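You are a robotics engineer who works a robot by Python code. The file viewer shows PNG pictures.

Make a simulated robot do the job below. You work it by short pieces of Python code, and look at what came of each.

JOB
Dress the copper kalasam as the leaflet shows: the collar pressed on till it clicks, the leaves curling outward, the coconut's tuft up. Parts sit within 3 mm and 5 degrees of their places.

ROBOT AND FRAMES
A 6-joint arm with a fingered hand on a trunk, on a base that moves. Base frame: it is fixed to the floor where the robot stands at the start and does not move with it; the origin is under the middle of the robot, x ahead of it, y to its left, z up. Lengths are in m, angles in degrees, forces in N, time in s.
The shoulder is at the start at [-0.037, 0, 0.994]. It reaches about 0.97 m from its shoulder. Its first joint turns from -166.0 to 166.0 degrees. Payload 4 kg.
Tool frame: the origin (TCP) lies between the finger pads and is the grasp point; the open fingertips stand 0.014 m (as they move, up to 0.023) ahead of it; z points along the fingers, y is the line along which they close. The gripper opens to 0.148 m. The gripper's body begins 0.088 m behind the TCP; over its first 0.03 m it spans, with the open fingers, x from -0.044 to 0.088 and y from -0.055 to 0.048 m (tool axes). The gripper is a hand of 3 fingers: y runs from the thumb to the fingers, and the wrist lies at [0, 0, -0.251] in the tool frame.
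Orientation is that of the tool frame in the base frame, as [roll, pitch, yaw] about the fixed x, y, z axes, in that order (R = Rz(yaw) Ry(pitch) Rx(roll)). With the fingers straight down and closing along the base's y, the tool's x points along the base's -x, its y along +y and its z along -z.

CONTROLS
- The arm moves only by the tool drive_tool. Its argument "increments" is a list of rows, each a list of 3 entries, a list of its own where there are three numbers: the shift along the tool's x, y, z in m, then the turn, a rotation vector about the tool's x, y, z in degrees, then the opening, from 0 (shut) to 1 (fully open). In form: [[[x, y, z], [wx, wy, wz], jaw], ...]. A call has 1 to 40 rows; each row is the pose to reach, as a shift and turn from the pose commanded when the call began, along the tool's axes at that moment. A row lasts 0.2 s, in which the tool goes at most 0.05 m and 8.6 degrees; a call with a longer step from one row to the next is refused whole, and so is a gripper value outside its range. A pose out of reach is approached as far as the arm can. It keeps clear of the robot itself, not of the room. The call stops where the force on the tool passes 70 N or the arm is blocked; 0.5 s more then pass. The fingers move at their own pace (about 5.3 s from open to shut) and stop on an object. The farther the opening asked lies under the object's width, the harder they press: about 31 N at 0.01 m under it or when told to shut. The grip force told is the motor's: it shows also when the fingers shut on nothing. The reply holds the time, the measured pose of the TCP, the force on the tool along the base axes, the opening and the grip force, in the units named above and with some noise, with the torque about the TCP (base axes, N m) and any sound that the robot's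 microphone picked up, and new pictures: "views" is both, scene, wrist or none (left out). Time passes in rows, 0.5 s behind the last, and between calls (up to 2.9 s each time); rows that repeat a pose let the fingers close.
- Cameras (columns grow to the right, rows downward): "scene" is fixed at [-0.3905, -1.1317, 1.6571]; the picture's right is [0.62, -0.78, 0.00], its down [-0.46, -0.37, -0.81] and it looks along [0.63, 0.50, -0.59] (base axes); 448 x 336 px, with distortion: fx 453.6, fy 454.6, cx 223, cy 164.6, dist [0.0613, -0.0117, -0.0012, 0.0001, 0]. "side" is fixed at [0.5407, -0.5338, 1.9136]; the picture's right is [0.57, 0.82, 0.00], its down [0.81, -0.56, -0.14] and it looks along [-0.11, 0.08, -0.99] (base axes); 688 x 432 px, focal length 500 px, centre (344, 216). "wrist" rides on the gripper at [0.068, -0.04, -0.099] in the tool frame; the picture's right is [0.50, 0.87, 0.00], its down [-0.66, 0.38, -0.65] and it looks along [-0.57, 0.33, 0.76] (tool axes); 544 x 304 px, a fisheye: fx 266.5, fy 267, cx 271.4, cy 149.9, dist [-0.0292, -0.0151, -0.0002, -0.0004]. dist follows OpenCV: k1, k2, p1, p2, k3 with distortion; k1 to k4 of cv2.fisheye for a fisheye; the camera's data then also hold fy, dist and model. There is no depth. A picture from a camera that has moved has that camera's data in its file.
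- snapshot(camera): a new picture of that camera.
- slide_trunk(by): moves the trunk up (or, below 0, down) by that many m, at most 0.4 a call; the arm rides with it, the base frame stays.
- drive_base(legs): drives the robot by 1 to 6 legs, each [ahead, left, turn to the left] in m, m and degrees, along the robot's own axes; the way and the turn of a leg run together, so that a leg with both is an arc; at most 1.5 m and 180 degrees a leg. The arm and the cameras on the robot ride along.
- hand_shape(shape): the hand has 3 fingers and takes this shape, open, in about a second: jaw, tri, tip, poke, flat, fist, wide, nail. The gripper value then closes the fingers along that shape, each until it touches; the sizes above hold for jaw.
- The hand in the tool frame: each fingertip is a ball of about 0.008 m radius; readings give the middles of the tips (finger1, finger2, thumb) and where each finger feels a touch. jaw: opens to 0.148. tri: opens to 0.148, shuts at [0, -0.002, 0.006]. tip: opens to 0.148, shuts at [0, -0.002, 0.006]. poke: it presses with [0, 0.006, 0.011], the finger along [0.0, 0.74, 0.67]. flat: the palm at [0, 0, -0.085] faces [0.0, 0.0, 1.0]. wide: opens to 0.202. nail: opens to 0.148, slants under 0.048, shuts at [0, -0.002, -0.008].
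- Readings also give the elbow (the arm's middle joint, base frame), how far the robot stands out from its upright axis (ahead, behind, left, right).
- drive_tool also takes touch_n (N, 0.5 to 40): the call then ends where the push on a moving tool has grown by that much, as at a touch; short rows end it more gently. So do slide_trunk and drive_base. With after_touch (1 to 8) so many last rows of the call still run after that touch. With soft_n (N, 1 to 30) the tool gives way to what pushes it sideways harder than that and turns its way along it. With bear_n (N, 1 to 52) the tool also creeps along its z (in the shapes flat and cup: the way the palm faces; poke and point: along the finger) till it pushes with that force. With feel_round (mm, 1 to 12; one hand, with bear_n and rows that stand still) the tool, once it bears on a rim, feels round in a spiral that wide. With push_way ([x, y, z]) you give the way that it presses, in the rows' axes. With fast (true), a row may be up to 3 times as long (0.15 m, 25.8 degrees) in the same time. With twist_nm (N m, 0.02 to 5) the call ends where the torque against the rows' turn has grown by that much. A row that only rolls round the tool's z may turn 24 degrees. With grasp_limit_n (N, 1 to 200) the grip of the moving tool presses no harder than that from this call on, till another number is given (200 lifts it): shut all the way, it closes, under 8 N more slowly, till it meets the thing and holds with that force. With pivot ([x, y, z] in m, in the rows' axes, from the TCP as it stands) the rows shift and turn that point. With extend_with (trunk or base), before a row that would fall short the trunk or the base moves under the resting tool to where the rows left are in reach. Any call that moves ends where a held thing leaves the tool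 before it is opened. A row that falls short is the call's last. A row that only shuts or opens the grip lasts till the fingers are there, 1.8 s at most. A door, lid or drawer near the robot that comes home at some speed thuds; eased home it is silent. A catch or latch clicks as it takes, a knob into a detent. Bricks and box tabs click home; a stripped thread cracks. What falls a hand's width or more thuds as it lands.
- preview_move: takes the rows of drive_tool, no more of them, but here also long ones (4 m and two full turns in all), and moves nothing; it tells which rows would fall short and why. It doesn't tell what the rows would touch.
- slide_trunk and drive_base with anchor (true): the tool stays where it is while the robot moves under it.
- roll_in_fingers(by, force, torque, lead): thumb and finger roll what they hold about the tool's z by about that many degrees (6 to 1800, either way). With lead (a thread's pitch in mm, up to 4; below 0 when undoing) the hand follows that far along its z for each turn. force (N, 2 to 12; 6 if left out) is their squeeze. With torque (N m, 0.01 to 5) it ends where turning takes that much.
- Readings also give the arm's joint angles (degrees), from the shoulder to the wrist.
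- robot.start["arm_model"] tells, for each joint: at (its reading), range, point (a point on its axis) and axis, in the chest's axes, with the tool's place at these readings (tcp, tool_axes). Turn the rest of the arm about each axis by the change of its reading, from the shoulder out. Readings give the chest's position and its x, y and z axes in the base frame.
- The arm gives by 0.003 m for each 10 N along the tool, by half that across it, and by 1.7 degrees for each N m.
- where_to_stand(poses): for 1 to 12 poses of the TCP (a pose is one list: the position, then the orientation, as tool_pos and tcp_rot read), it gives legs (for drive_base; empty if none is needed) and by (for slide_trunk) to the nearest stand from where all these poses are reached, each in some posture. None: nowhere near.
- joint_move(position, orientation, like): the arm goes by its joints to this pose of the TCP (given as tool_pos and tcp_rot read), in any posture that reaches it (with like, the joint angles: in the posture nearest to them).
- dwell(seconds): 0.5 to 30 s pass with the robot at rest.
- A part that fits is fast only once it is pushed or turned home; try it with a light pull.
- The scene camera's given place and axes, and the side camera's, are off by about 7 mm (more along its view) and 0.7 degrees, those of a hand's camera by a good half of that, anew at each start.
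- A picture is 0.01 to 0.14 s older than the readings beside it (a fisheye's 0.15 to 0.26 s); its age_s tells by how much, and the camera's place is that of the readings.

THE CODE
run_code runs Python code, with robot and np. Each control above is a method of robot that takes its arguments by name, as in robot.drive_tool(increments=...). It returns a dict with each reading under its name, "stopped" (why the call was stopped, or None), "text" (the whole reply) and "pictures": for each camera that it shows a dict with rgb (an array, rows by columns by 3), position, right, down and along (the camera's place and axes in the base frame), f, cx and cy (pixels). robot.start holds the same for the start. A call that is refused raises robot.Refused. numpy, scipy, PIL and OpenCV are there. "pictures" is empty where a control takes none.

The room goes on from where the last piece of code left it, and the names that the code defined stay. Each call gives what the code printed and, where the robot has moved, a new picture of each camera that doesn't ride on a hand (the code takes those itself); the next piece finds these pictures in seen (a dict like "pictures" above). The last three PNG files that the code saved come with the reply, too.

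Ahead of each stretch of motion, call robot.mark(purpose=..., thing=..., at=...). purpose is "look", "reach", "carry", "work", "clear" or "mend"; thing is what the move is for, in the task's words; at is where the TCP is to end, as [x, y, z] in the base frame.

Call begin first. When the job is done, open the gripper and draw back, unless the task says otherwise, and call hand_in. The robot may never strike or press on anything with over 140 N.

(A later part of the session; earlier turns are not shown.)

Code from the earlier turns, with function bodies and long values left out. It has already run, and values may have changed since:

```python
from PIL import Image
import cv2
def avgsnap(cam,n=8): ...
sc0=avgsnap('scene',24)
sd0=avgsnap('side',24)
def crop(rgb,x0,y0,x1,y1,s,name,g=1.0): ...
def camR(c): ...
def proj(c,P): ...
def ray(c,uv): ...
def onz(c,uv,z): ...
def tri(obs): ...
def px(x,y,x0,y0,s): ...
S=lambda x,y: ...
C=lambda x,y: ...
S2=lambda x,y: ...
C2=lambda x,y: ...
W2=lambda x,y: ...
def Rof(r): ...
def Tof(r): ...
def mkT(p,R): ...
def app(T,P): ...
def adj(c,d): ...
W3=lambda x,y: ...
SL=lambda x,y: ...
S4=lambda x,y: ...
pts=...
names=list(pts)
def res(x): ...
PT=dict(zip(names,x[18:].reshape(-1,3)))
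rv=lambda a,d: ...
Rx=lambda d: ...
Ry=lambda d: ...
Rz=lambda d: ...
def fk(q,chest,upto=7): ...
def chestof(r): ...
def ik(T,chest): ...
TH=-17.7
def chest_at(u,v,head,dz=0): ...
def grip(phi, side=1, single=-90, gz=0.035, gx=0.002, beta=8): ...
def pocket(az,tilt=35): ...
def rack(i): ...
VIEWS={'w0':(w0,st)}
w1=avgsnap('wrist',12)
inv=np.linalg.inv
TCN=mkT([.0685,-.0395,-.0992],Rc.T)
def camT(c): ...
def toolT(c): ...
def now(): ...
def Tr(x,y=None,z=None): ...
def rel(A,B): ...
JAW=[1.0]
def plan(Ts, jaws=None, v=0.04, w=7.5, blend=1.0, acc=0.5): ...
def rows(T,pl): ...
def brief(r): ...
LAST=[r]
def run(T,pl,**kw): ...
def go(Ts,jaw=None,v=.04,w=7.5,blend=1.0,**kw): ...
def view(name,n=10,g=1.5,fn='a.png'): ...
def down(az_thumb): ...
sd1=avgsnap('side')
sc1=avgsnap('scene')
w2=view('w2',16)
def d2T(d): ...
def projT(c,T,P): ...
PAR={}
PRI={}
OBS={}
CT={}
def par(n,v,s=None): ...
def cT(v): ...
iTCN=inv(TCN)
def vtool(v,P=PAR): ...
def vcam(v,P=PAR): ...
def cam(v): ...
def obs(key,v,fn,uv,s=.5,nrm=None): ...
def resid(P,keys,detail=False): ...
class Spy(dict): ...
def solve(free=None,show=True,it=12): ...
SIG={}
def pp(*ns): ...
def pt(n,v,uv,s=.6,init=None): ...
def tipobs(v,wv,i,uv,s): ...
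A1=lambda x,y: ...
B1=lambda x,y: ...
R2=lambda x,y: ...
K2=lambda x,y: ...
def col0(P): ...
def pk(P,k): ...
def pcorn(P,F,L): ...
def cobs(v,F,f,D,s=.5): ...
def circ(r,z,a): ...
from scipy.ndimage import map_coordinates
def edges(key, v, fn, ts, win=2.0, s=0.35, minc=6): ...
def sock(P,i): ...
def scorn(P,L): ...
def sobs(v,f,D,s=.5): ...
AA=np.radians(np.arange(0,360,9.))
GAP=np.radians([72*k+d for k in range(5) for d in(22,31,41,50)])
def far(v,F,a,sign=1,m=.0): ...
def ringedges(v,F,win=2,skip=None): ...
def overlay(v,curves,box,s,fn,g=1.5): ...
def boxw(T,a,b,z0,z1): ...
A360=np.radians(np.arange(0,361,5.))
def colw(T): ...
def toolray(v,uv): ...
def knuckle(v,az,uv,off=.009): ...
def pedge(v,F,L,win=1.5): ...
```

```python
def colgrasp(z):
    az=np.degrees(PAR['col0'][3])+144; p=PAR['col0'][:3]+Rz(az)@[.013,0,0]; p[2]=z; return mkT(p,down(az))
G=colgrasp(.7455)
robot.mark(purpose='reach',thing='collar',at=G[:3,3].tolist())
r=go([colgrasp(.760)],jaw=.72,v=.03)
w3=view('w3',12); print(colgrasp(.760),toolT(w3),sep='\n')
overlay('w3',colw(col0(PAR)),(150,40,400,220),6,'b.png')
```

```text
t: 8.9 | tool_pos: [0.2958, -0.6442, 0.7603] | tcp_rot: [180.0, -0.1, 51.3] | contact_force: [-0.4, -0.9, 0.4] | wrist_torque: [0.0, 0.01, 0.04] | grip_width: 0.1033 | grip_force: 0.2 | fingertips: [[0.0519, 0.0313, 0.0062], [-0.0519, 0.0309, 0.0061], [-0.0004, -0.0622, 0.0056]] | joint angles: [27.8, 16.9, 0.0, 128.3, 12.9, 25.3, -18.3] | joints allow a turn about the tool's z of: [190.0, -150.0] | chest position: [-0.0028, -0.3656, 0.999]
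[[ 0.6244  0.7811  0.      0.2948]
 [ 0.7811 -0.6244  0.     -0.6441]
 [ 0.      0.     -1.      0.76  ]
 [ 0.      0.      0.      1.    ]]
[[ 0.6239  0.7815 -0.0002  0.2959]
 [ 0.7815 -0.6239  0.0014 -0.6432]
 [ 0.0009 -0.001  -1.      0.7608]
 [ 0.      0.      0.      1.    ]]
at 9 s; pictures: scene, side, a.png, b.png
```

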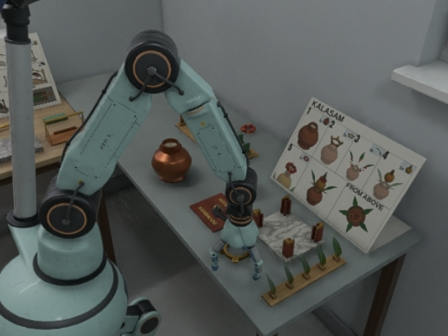

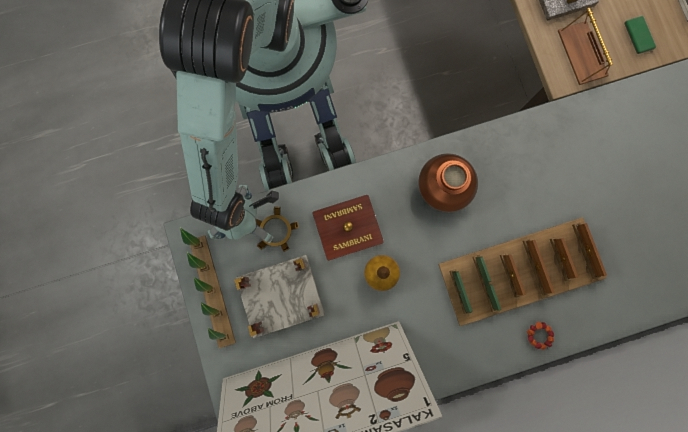

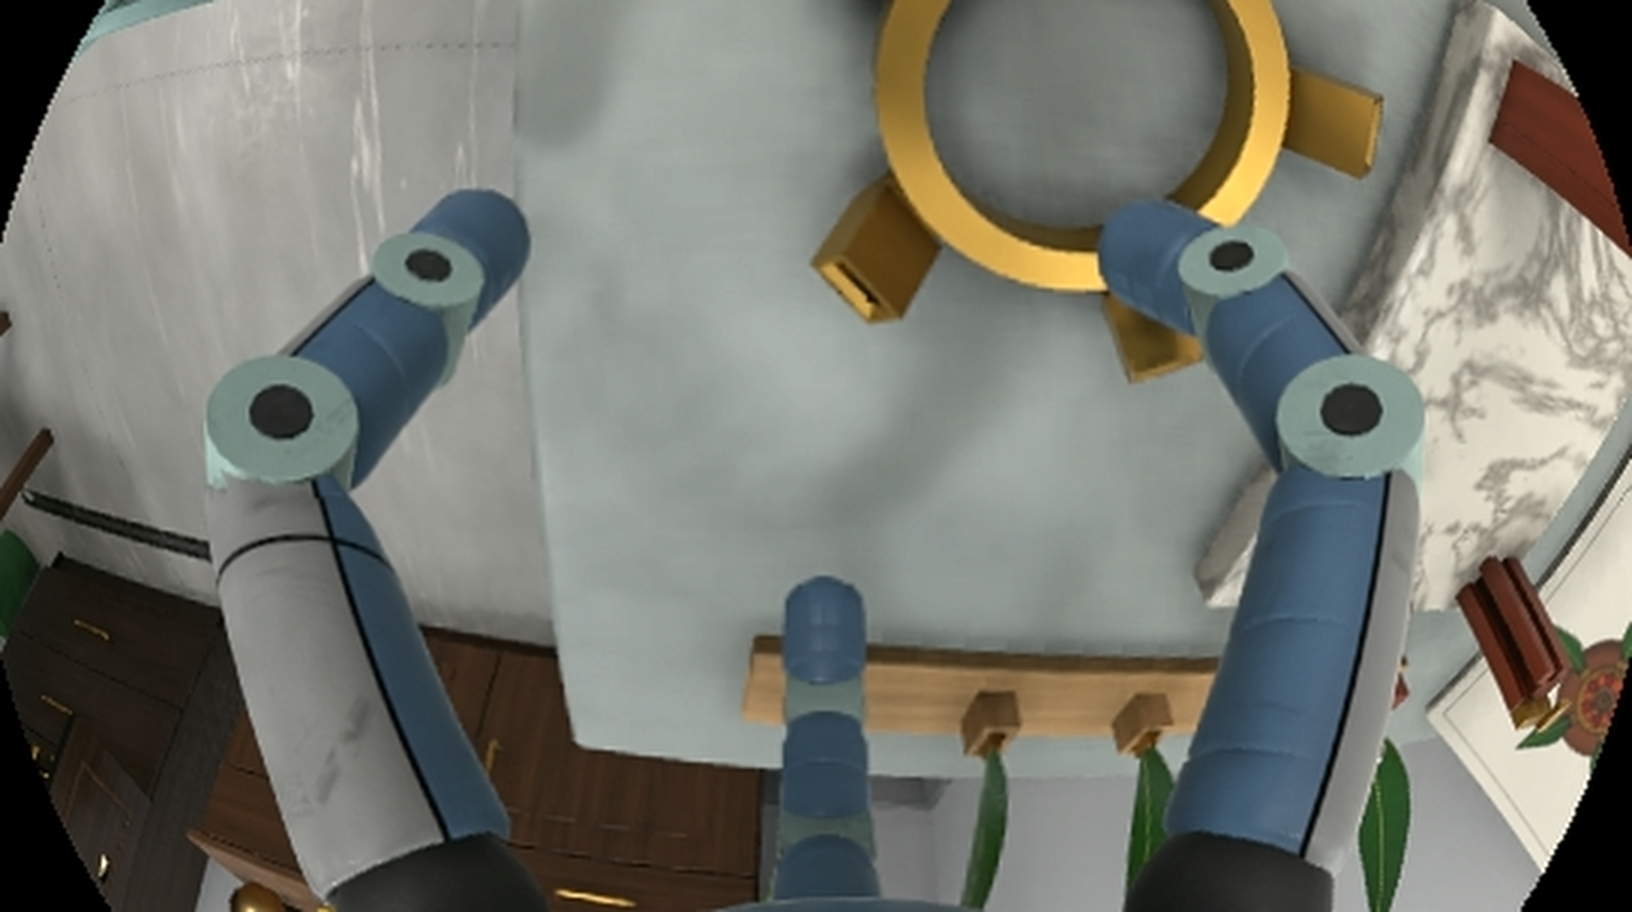

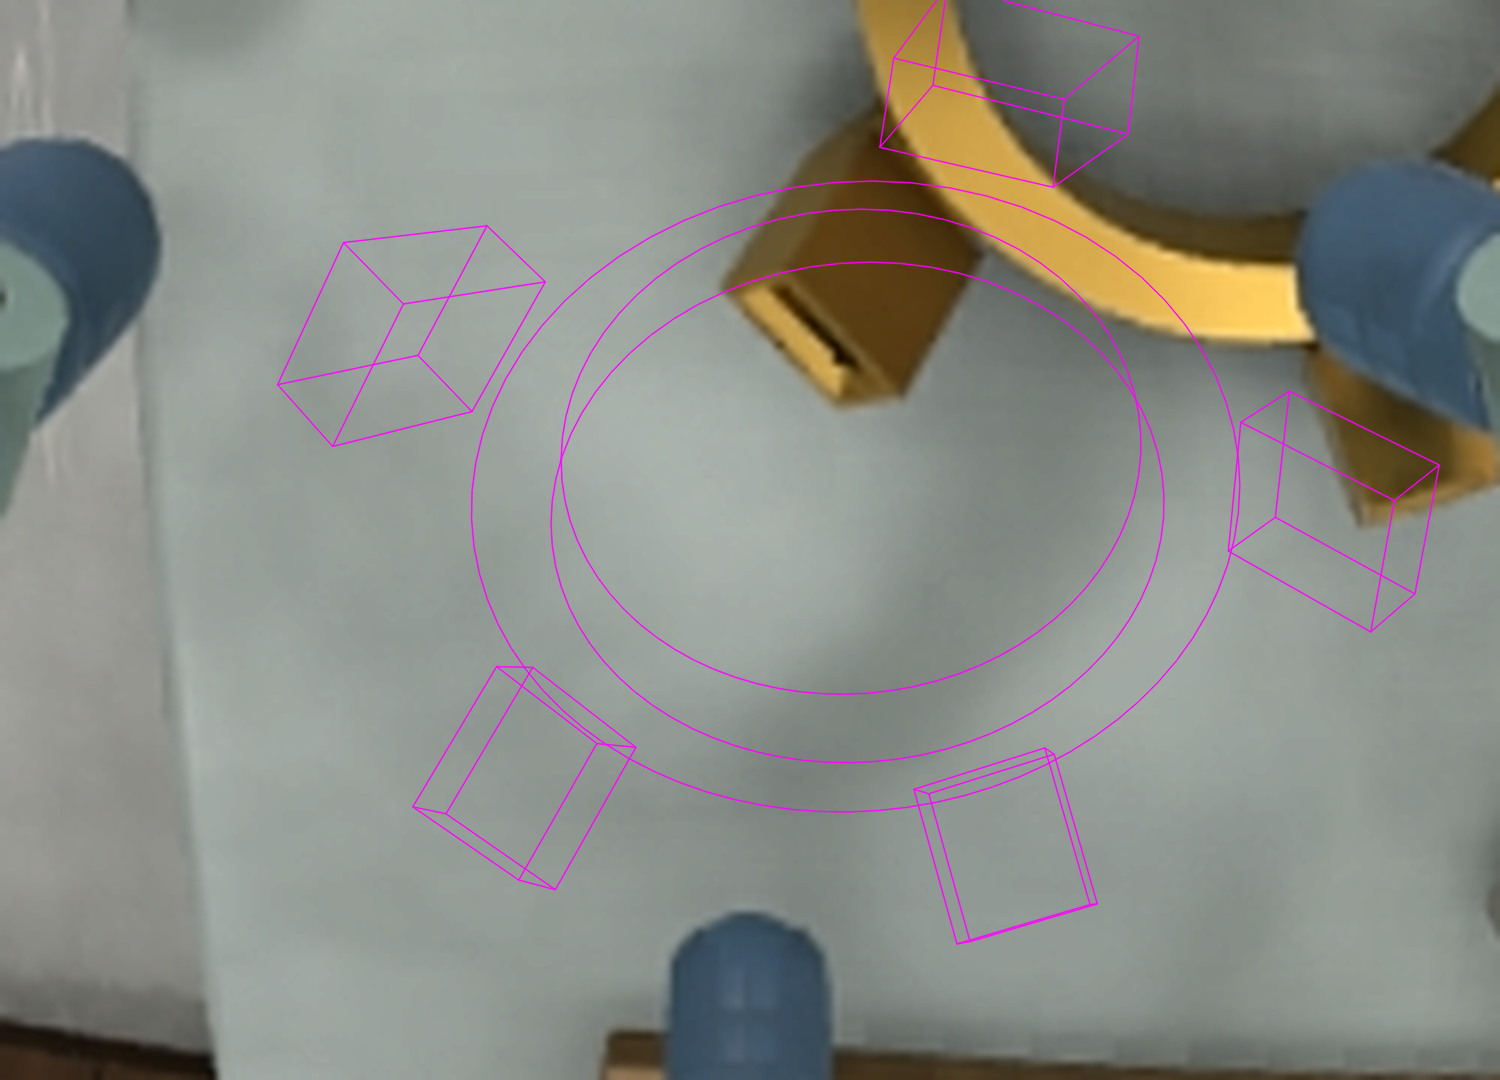

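```python
w3b=view('w3b',12,fn=None); print(np.abs(w3b['rgb'].astype(int)-w3['rgb']).mean())
sd3=avgsnap('side',12); sc3=avgsnap('scene',12); VIEWS['s3']=(sd3,None); VIEWS['c3']=(sc3,None)
p=onz(cam('w3'),W3(1085,100),.7415); print(p)
par('col1',[p[0],p[1],PAR['col0'][3]])
def col1(P): return d2T([P['col1'][0],P['col1'][1],P['col0'][2],0,0,P['col1'][2]])
K3=lambda x,y:px(x,y,150,40,6)
cobs('w3',col1,lambda x,y:np.array([x,y]),{(3,1,-1):K3(720,289),(3,1,1):K3(839,410),(3,-1,1):K3(904,397),(4,1,-1):K3(1360,528),(0,1,1):W3(1384,94),(0,-1,-1):W3(1360,179)})
solve(['col1'])
R3=lambda x,y:W3(x,y)
sobs('w3',W3,{(1,1,-1,1):(976,692),(1,-1,-1,1):(1016,692),(1,-1,-1,0):(1020,726),(1,1,1,0):(964,756),(2,1,-1,1):(1135,695),(2,-1,-1,1):(1166,695),(2,1,1,0):(1118,753)},.7)
for win in (2.5,1.5):
    ringedges('w3',col1,win,skip=lambda a:(a>np.radians(275))&(a<np.radians(325))); solve()
pp('col1','col0','cg','dW','d_w2','d_w3','rack'); print(PAR['col1'][:2]-PAR['col0'][:2])
overlay('w3',colw(col1(PAR)),(250,0,480,140),6,'b.png')
df=np.abs(sd3['rgb'].astype(int)-sd0['rgb']).astype(np.uint8)
crop(df,150,120,650,400,3,'a.png',3); crop(sd3['rgb'],160,150,400,350,5,'c.png',1.4)
```

```text
0.40256546697626416
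[ 0.344  -0.5992  0.7415]
rms 0.83 bad {}
rms 0.66 bad {('p5n', 'w0'): 3.4, ('p4n', 'c0'): 2.7, ('wt', 'w0'): 2.0, ('tip2', 'w1'): 2.0, (('pe', 4, 1, 1), 'w2'): 1.9}
rms 0.66 bad {('p5n', 'w0'): 3.4, ('p4n', 'c0'): 2.7, ('wt', 'w0'): 2.0, ('tip2', 'w1'): 2.0, (('pe', 4, 1, 1), 'w2'): 1.9}
col1 [ 0.3465 -0.5992 -0.0674] +- [0.0005 0.0006 0.0034]
col0 [ 0.3053 -0.6524  0.7405 -0.045 ] +- [0.0004 0.0005 0.0008 0.0024]
cg [0.0369 0.0294 0.0109 0.0521 0.0078 0.6612 0.0078 0.0042] +- [0.0001 0.0001 0.0002 0.0002 0.0002 0.0132 0.0001 0.0001]
dW [-0.0021 -0.0003 -0.0042 -0.     -0.0004  0.0008] +- [0.0005 0.0004 0.0005 0.0018 0.0019 0.0016]
d_w2 [ 0.001  -0.      0.0003 -0.0002  0.0007 -0.0029] +- [0.0004 0.0004 0.0004 0.0013 0.0014 0.0013]
d_w3 [-0.0004 -0.0005 -0.0005  0.      0.0003  0.0009] +- [0.0004 0.0004 0.0004 0.0014 0.0014 0.0014]
rack [ 0.2735 -0.7646  0.75    2.8346  0.0549] +- [0.0005 0.0009 0.0009 0.0038 0.0002]
[0.0412 0.0532]
at 9 s; pictures: b.png, a.png, c.png
```

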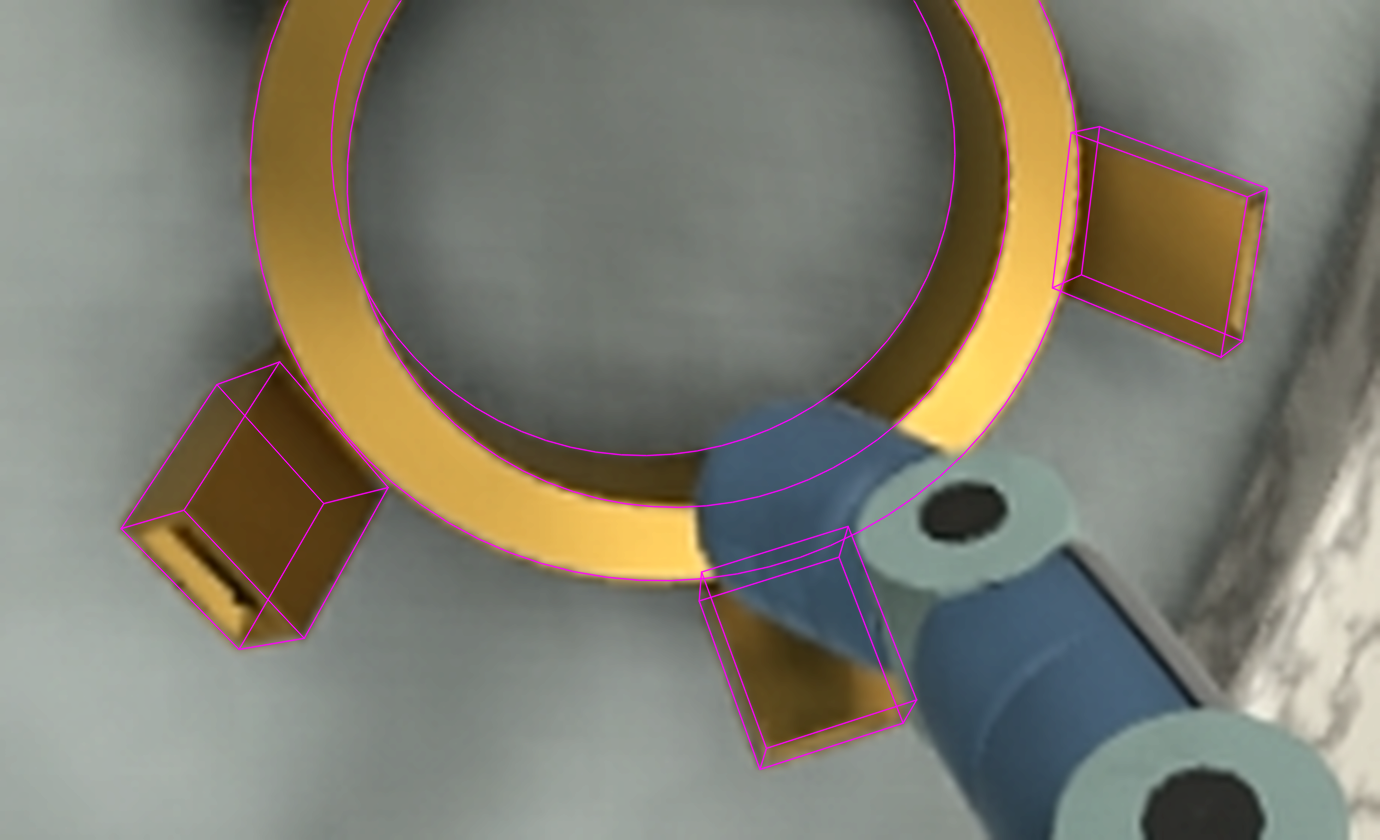

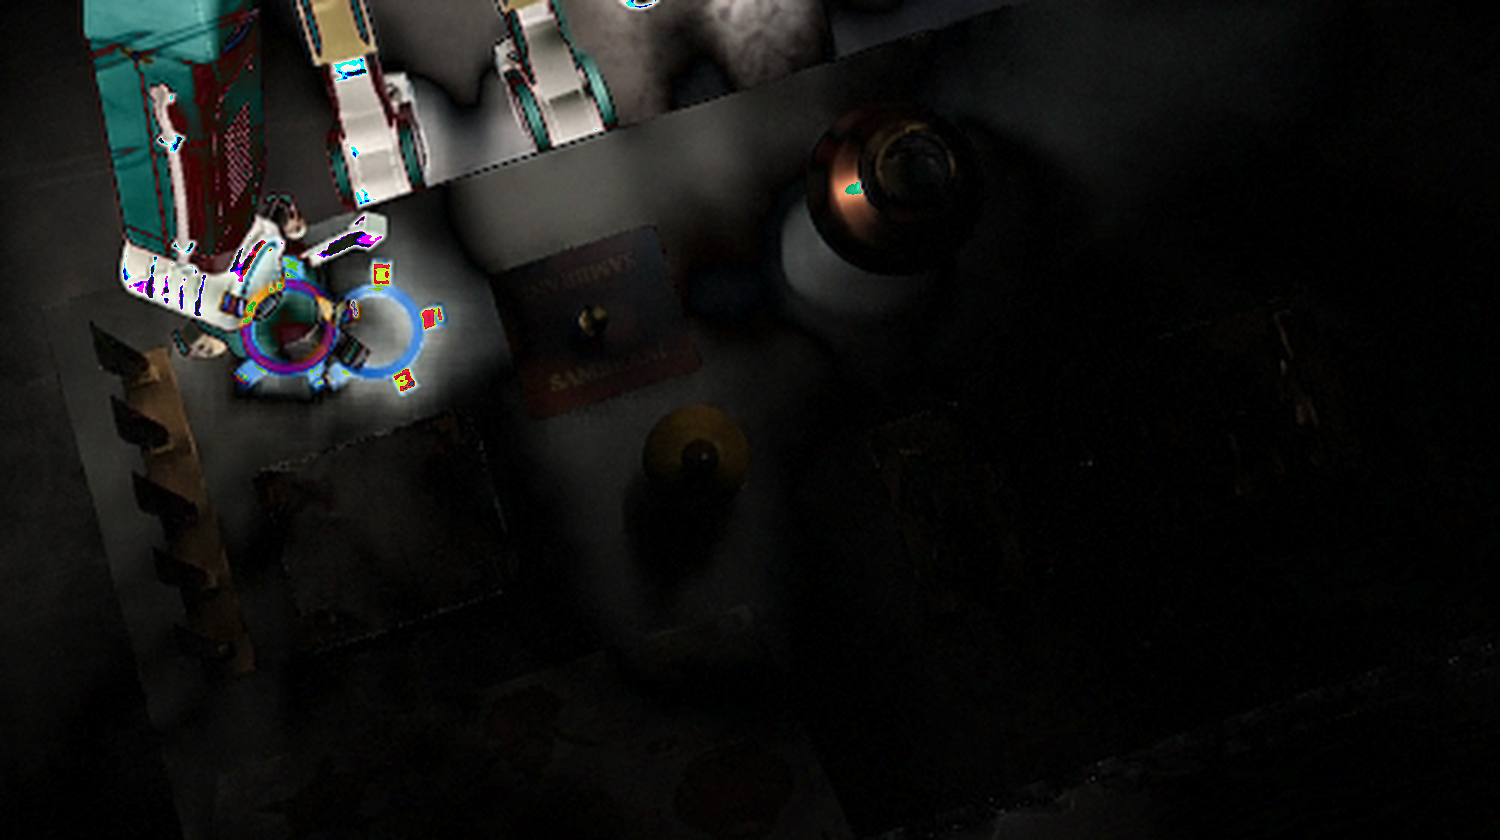

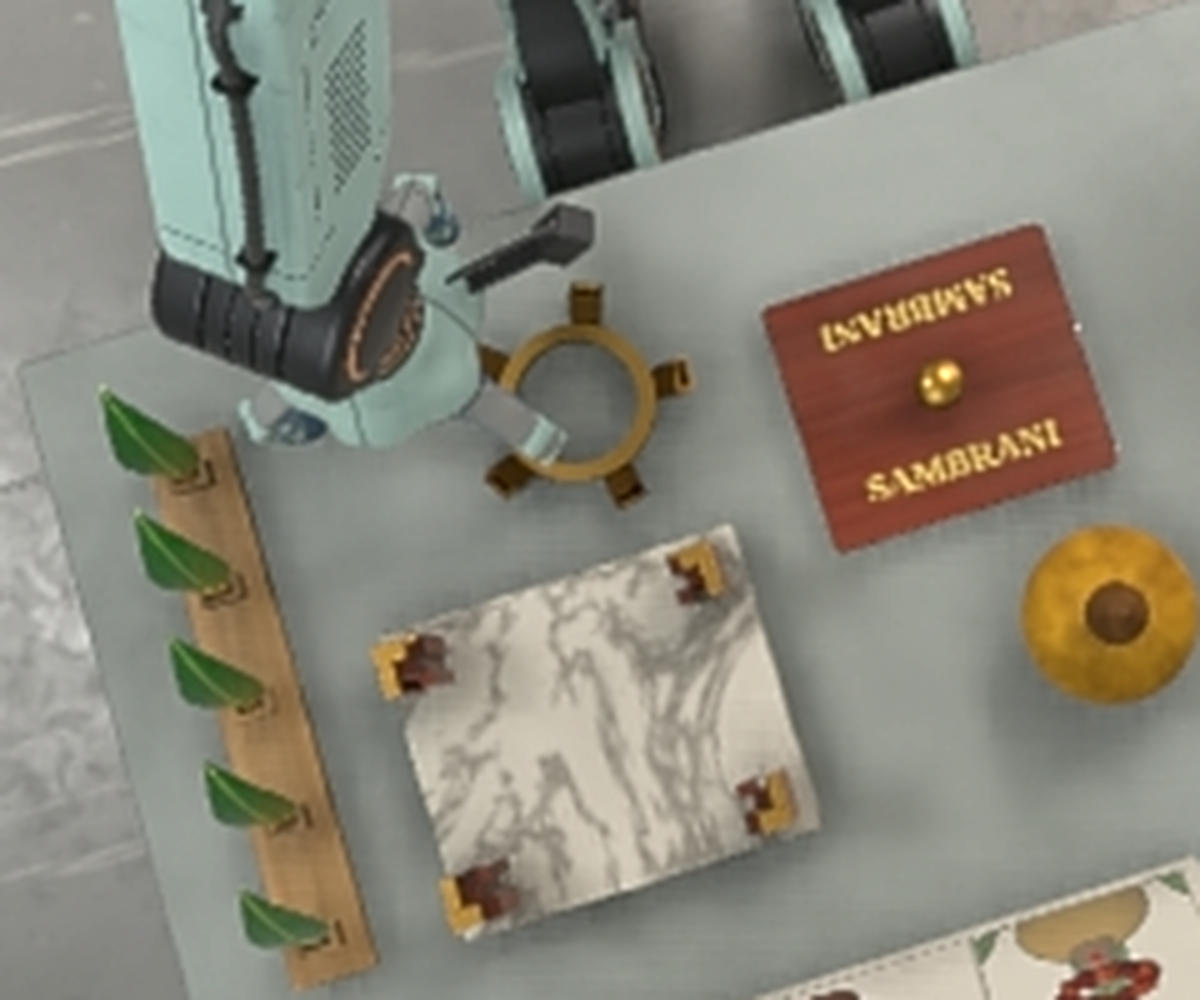

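```python
def colgrasp(z):
    T=col1(PAR); az=np.degrees(PAR['col1'][2])+144; p=T[:3,3]+Rz(az)@[.013,0,0]; p[2]=z; return mkT(p,down(az))
robot.mark(purpose='mend',thing='collar',at=colgrasp(.762)[:3,3].tolist())
T=now()
r=go([Tr(0,0,.022)@T,colgrasp(.783),colgrasp(.762)],v=.02)
w4=view('w4',12); print(colgrasp(.762),toolT(w4),sep='\n')
overlay('w4',colw(col1(PAR)),(150,40,400,220),6,'a.png')
```

```text
t: 10.9 | tool_pos: [0.3358, -0.5906, 0.7603] | tcp_rot: [180.0, 0.0, 50.2] | contact_force: [0.3, -0.3, -0.4] | wrist_torque: [-0.01, -0.01, -0.01] | grip_width: 0.1041 | grip_force: 0.1 | fingertips: [[0.0525, 0.0311, 0.0064], [-0.053, 0.0308, 0.006], [0.0003, -0.0609, 0.0058]] | joint angles: [17.6, 15.8, 0.0, 129.0, 8.3, 24.5, -3.0] | joints allow a turn about the tool's z of: [170.0, -170.0] | chest position: [-0.0029, -0.3655, 0.999]
[[ 0.6409  0.7676  0.      0.3365]
 [ 0.7676 -0.6409  0.     -0.5909]
 [ 0.      0.     -1.      0.762 ]
 [ 0.      0.      0.      1.    ]]
[[ 0.6413  0.7673  0.0008  0.3345]
 [ 0.7673 -0.6413 -0.001  -0.5914]
 [-0.0002  0.0013 -1.      0.7606]
 [ 0.      0.      0.      1.    ]]
at 11 s; pictures: scene, side, a.png
```

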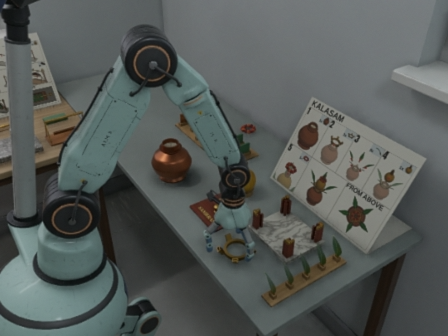

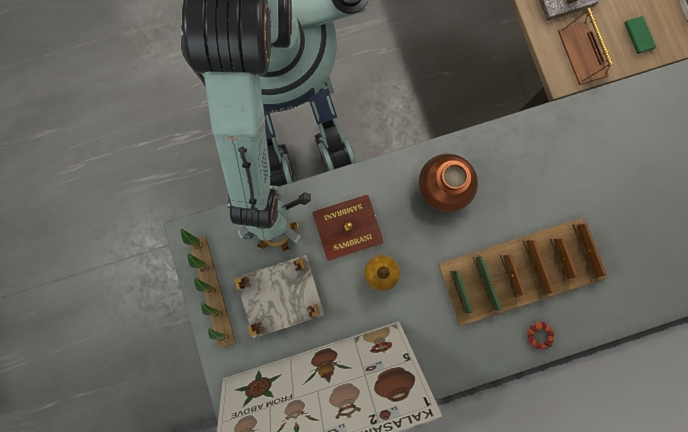

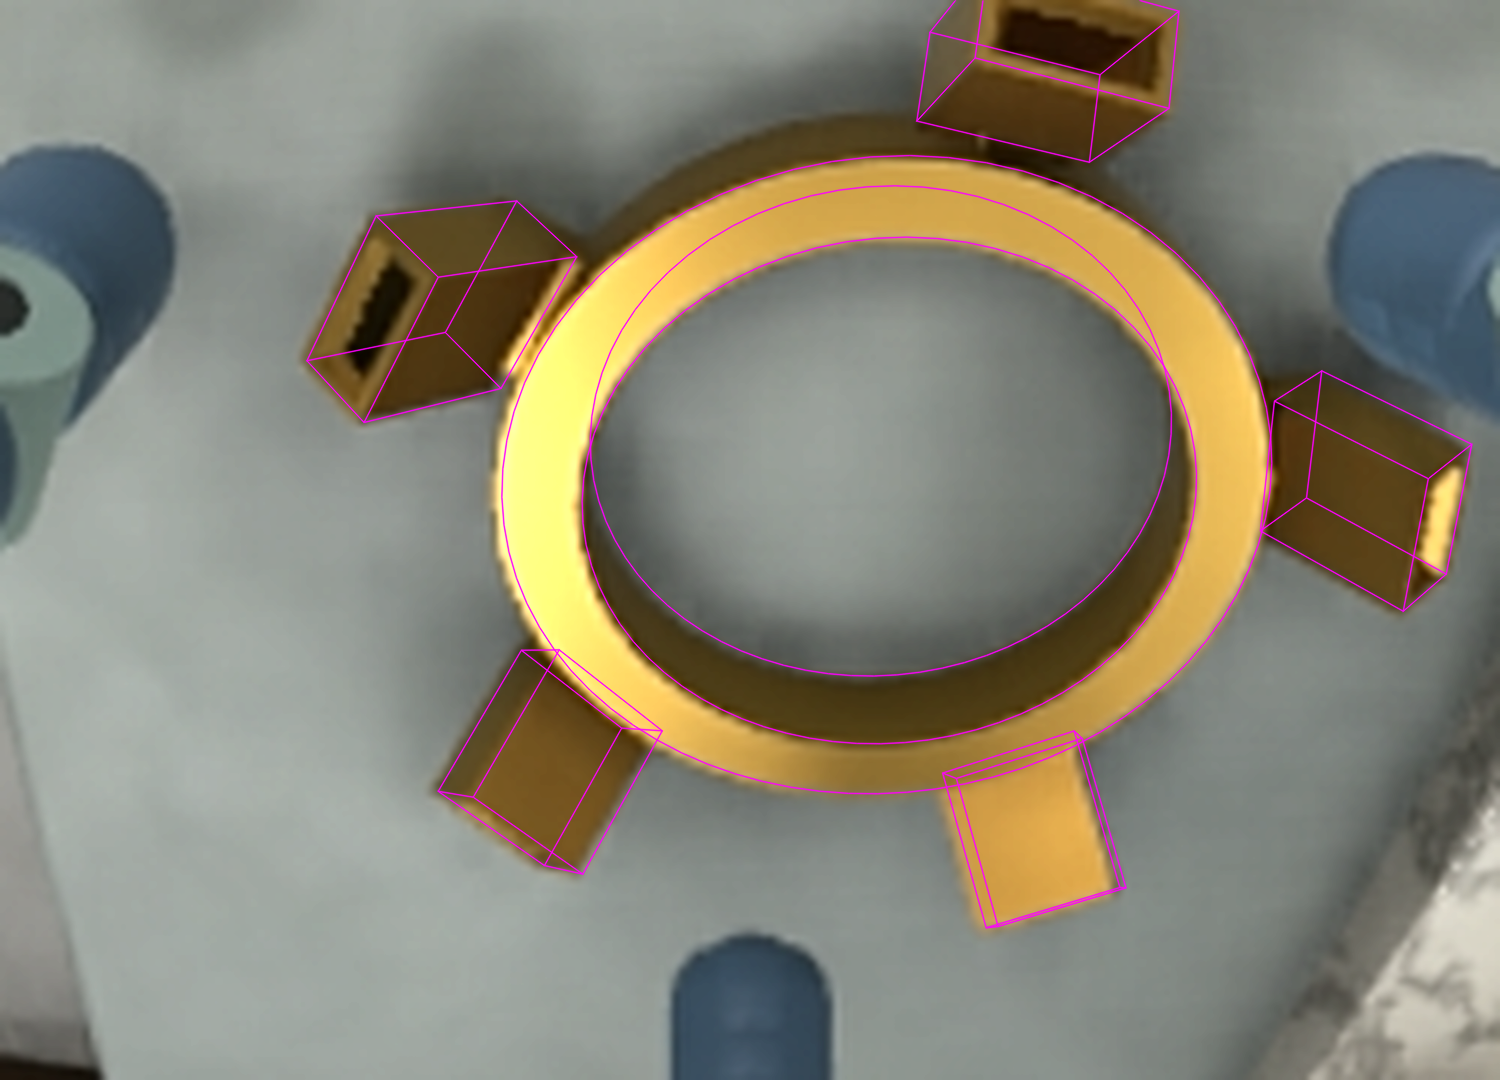

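```python
cobs('w4',col1,K3,{(2,1,-1):(374,216),(2,1,1):(303,361),(2,-1,1):(362,425),(2,-1,-1):(436,277),(1,1,-1):(1179,14),(1,-1,-1):(1168,112),(1,-1,1):(974,60),(0,1,1):(1472,446),(0,1,-1):(1447,576),(0,-1,-1):(1404,614),(3,1,-1):(435,793),(3,-1,1):(580,875),(4,-1,-1):(984,931),(4,-1,1):(1123,890)})
ringedges('w4',col1,1.8); pedge('w4',col1,[(0,1,1),(0,-1,-1),(1,-1,-1),(2,1,-1),(2,-1,1),(3,1,-1),(3,-1,1),(4,1,1),(4,-1,-1)])
edges('rb','w4',(lambda P,a:app(col1(P),circ(P['cg'][1],-P['cg'][2],a))),far('w4',col1,AA,1,.08),2)
solve(); pp('col1','col0','cg','dW','d_w2','d_w3','d_w4')
ZT=PAR['col0'][2]-PAR['cg'][2]; print(ZT)
G=colgrasp(ZT+.0148)
robot.mark(purpose='reach',thing='collar',at=G[:3,3].tolist())
T=vtool('w4'); r=run(T,plan([T,G],[.72,.68],v=.004),touch_n=4)
```

```text
rms 0.67 bad {('p5n', 'w0'): 3.4, ('p4n', 'c0'): 2.7, ('wt', 'w0'): 2.0, ('tip2', 'w1'): 2.1, (('pe', 4, 1, 1), 'w2'): 2.1}
col1 [ 0.3464 -0.5991 -0.0717] +- [0.0004 0.0005 0.0024]
col0 [ 0.3052 -0.6522  0.7409 -0.0448] +- [0.0004 0.0005 0.0008 0.0024]
cg [0.0369 0.0293 0.0109 0.052  0.0077 0.6613 0.0078 0.0042] +- [0.0001 0.0001 0.0001 0.0002 0.0001 0.0077 0.     0.0001]
dW [-0.0023 -0.0004 -0.0043 -0.0003  0.0007  0.0013] +- [0.0004 0.0004 0.0005 0.0015 0.0017 0.0016]
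d_w2 [ 0.0009 -0.0002  0.0002  0.0003  0.0007 -0.0027] +- [0.0004 0.0004 0.0003 0.0013 0.0014 0.0013]
d_w3 [-0.0004 -0.0006 -0.0005 -0.0002  0.0007  0.0019] +- [0.0003 0.0003 0.0003 0.0014 0.0013 0.0013]
d_w4 [ 0.0001  0.0002  0.0002 -0.0009 -0.0004 -0.0014] +- [0.0003 0.0003 0.0003 0.0013 0.0013 0.0013]
0.7300206766264626
t: 12.4 | tool_pos: [0.3375, -0.5904, 0.7463] | tcp_rot: [180.0, 0.0, 50.2] | contact_force: [-0.3, 0.1, -0.2] | wrist_torque: [0.0, -0.03, -0.03] | grip_width: 0.1 | grip_force: 0.1 | fingertips: [[0.0508, 0.0285, 0.0066], [-0.0507, 0.0289, 0.0066], [-0.0002, -0.058, 0.0059]] | joint angles: [17.3, 18.3, 0.0, 128.8, 9.0, 22.2, -3.5] | joints allow a turn about the tool's z of: [170.0, -170.0] | chest position: [-0.0029, -0.3655, 0.999]
at 12 s; pictures: scene, side
```

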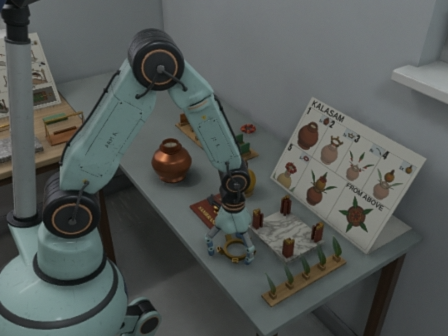

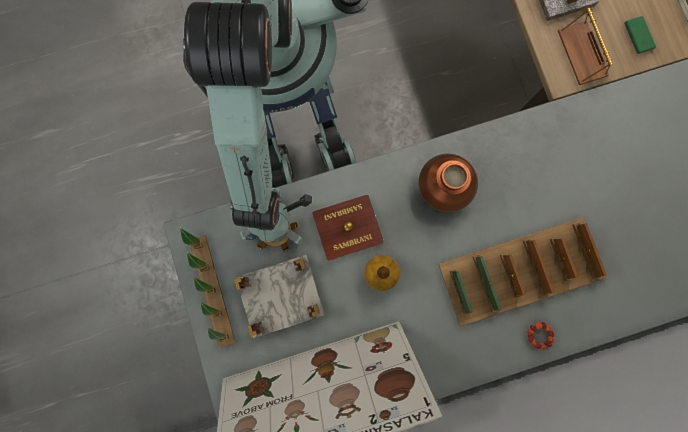

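```python
T=now(); print(T[:3,3])
dz=(T[2,3]+r['tool_pos'][2])/2-.7448; print(dz)
r=robot.drive_tool(increments=[[[0,0,float(dz)],[0,0,0],.63],[[0,0,float(dz)],[0,0,0],.45],[[0,0,float(dz)],[0,0,0],.45]]); JAW[0]=.45; LAST[0]=r; brief(r)
w5=view('w5',12); print(toolT(w5))
overlay('w5',colw(col1(PAR)),(130,50,410,230),5,'a.png')
```

```text
[ 0.3375 -0.5911  0.7452]
0.0009714766705850586
t: 13.9 | tool_pos: [0.3372, -0.5903, 0.7461] | tcp_rot: [179.6, 0.0, 50.2] | contact_force: [-1.0, 0.7, 2.0] | mean force: [-2.0, 0.75, 2.23] | wrist_torque: [-0.13, -0.08, 0.01] | grip_width: 0.0745 | grip_force: 25.0 | fingertips: [[0.0399, 0.0244, 0.006], [-0.0391, 0.0227, 0.0053], [0.0, -0.0437, 0.005]] | touch: [[0.0354, 0.022, 0.0048], [-0.0349, 0.0222, 0.0046], [-0.0002, -0.0415, -0.0043]] | joint angles: [17.3, 18.2, 0.0, 129.1, 9.1, 21.7, -3.6] | joints allow a turn about the tool's z of: [170.0, -170.0] | chest position: [-0.0031, -0.3654, 0.9989]
[[ 0.6402  0.7682  0.0048  0.3368]
 [ 0.7682 -0.6402 -0.0046 -0.5911]
 [-0.0004  0.0066 -1.      0.7442]
 [ 0.      0.      0.      1.    ]]
at 14 s; pictures: scene, side, a.png
```

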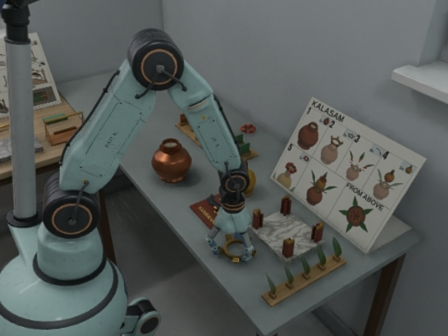

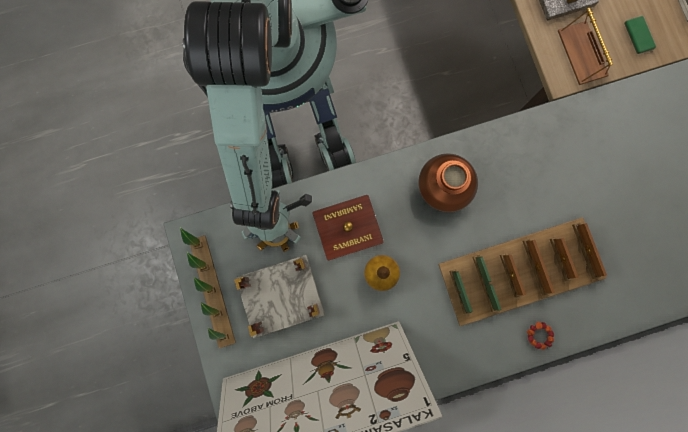

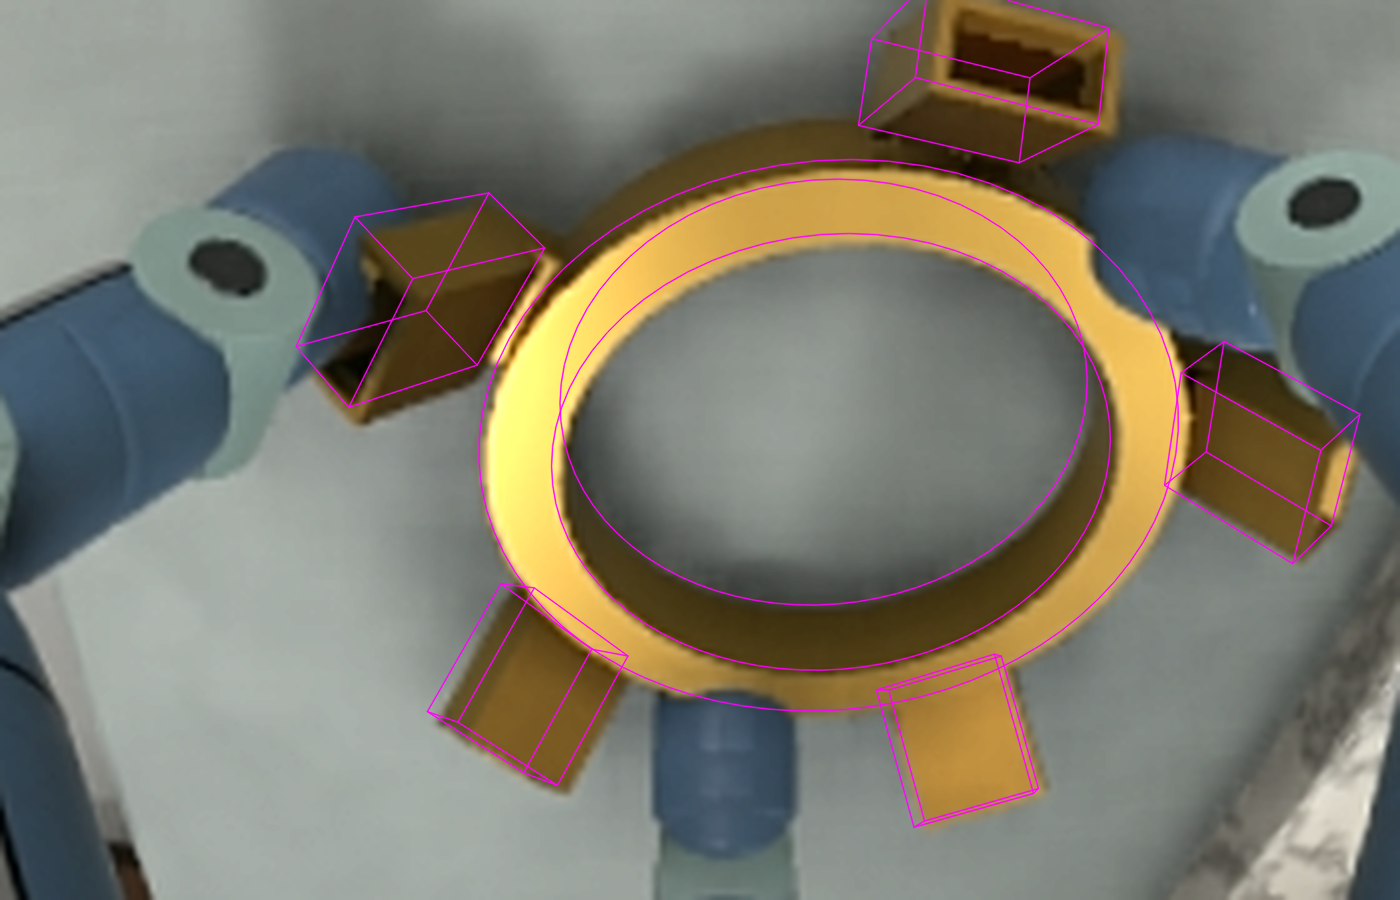

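```python
T=now(); pc=PAR['p_pot']; print(pc)
def overpot(z): 
    R=down(-161); return mkT(np.array([pc[0],pc[1],z])-R@[0,.0145,0],R)
H=overpot(.912)
M1=Tr(0.005,0.015,.11)@T
M2=mkT(.3*T[:3,3]+.7*H[:3,3],down(185)); M2[2,3]=.94
robot.mark(purpose='carry',thing='collar',at=overpot(.862)[:3,3].tolist())
r=go([Tr(0,0,.02)@T,M1,M2,H],v=.035,blend=1.5)
w6=view('w6',16); print(H,toolT(w6),sep='\n')
crop(w6['rgb'],130,20,410,230,5,'b.png',1.5)
```

```text
[ 0.4923 -0.2132  0.8592]
t: 17.8 | tool_pos: [0.4825, -0.2169, 0.9119] | tcp_rot: [-179.6, -0.2, 108.4] | contact_force: [-0.4, 0.6, -1.1] | wrist_torque: [-0.03, 0.01, -0.01] | grip_width: 0.0758 | grip_force: 20.8 | fingertips: [[0.0399, 0.0244, 0.006], [-0.0398, 0.0238, 0.0063], [0.0001, -0.0454, 0.0058]] | touch: [[0.0343, 0.0217, 0.0051], [-0.0347, 0.0215, 0.005], [0.0005, -0.0427, -0.0174]] | joint angles: [-39.8, 13.3, 0.0, 102.0, -8.5, 56.4, 7.5] | joints allow a turn about the tool's z of: [160.0, -180.0] | chest position: [-0.0028, -0.3655, 0.999]
[[-0.3256  0.9455  0.      0.4786]
 [ 0.9455  0.3256  0.     -0.2179]
 [ 0.      0.     -1.      0.912 ]
 [ 0.      0.      0.      1.    ]]
[[-0.3163  0.9486 -0.0058  0.4815]
 [ 0.9486  0.3163  0.0013 -0.2173]
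 [ 0.0031 -0.0051 -1.      0.91  ]
 [ 0.      0.      0.      1.    ]]
at 18 s; pictures: scene, side, a.png, b.png
```

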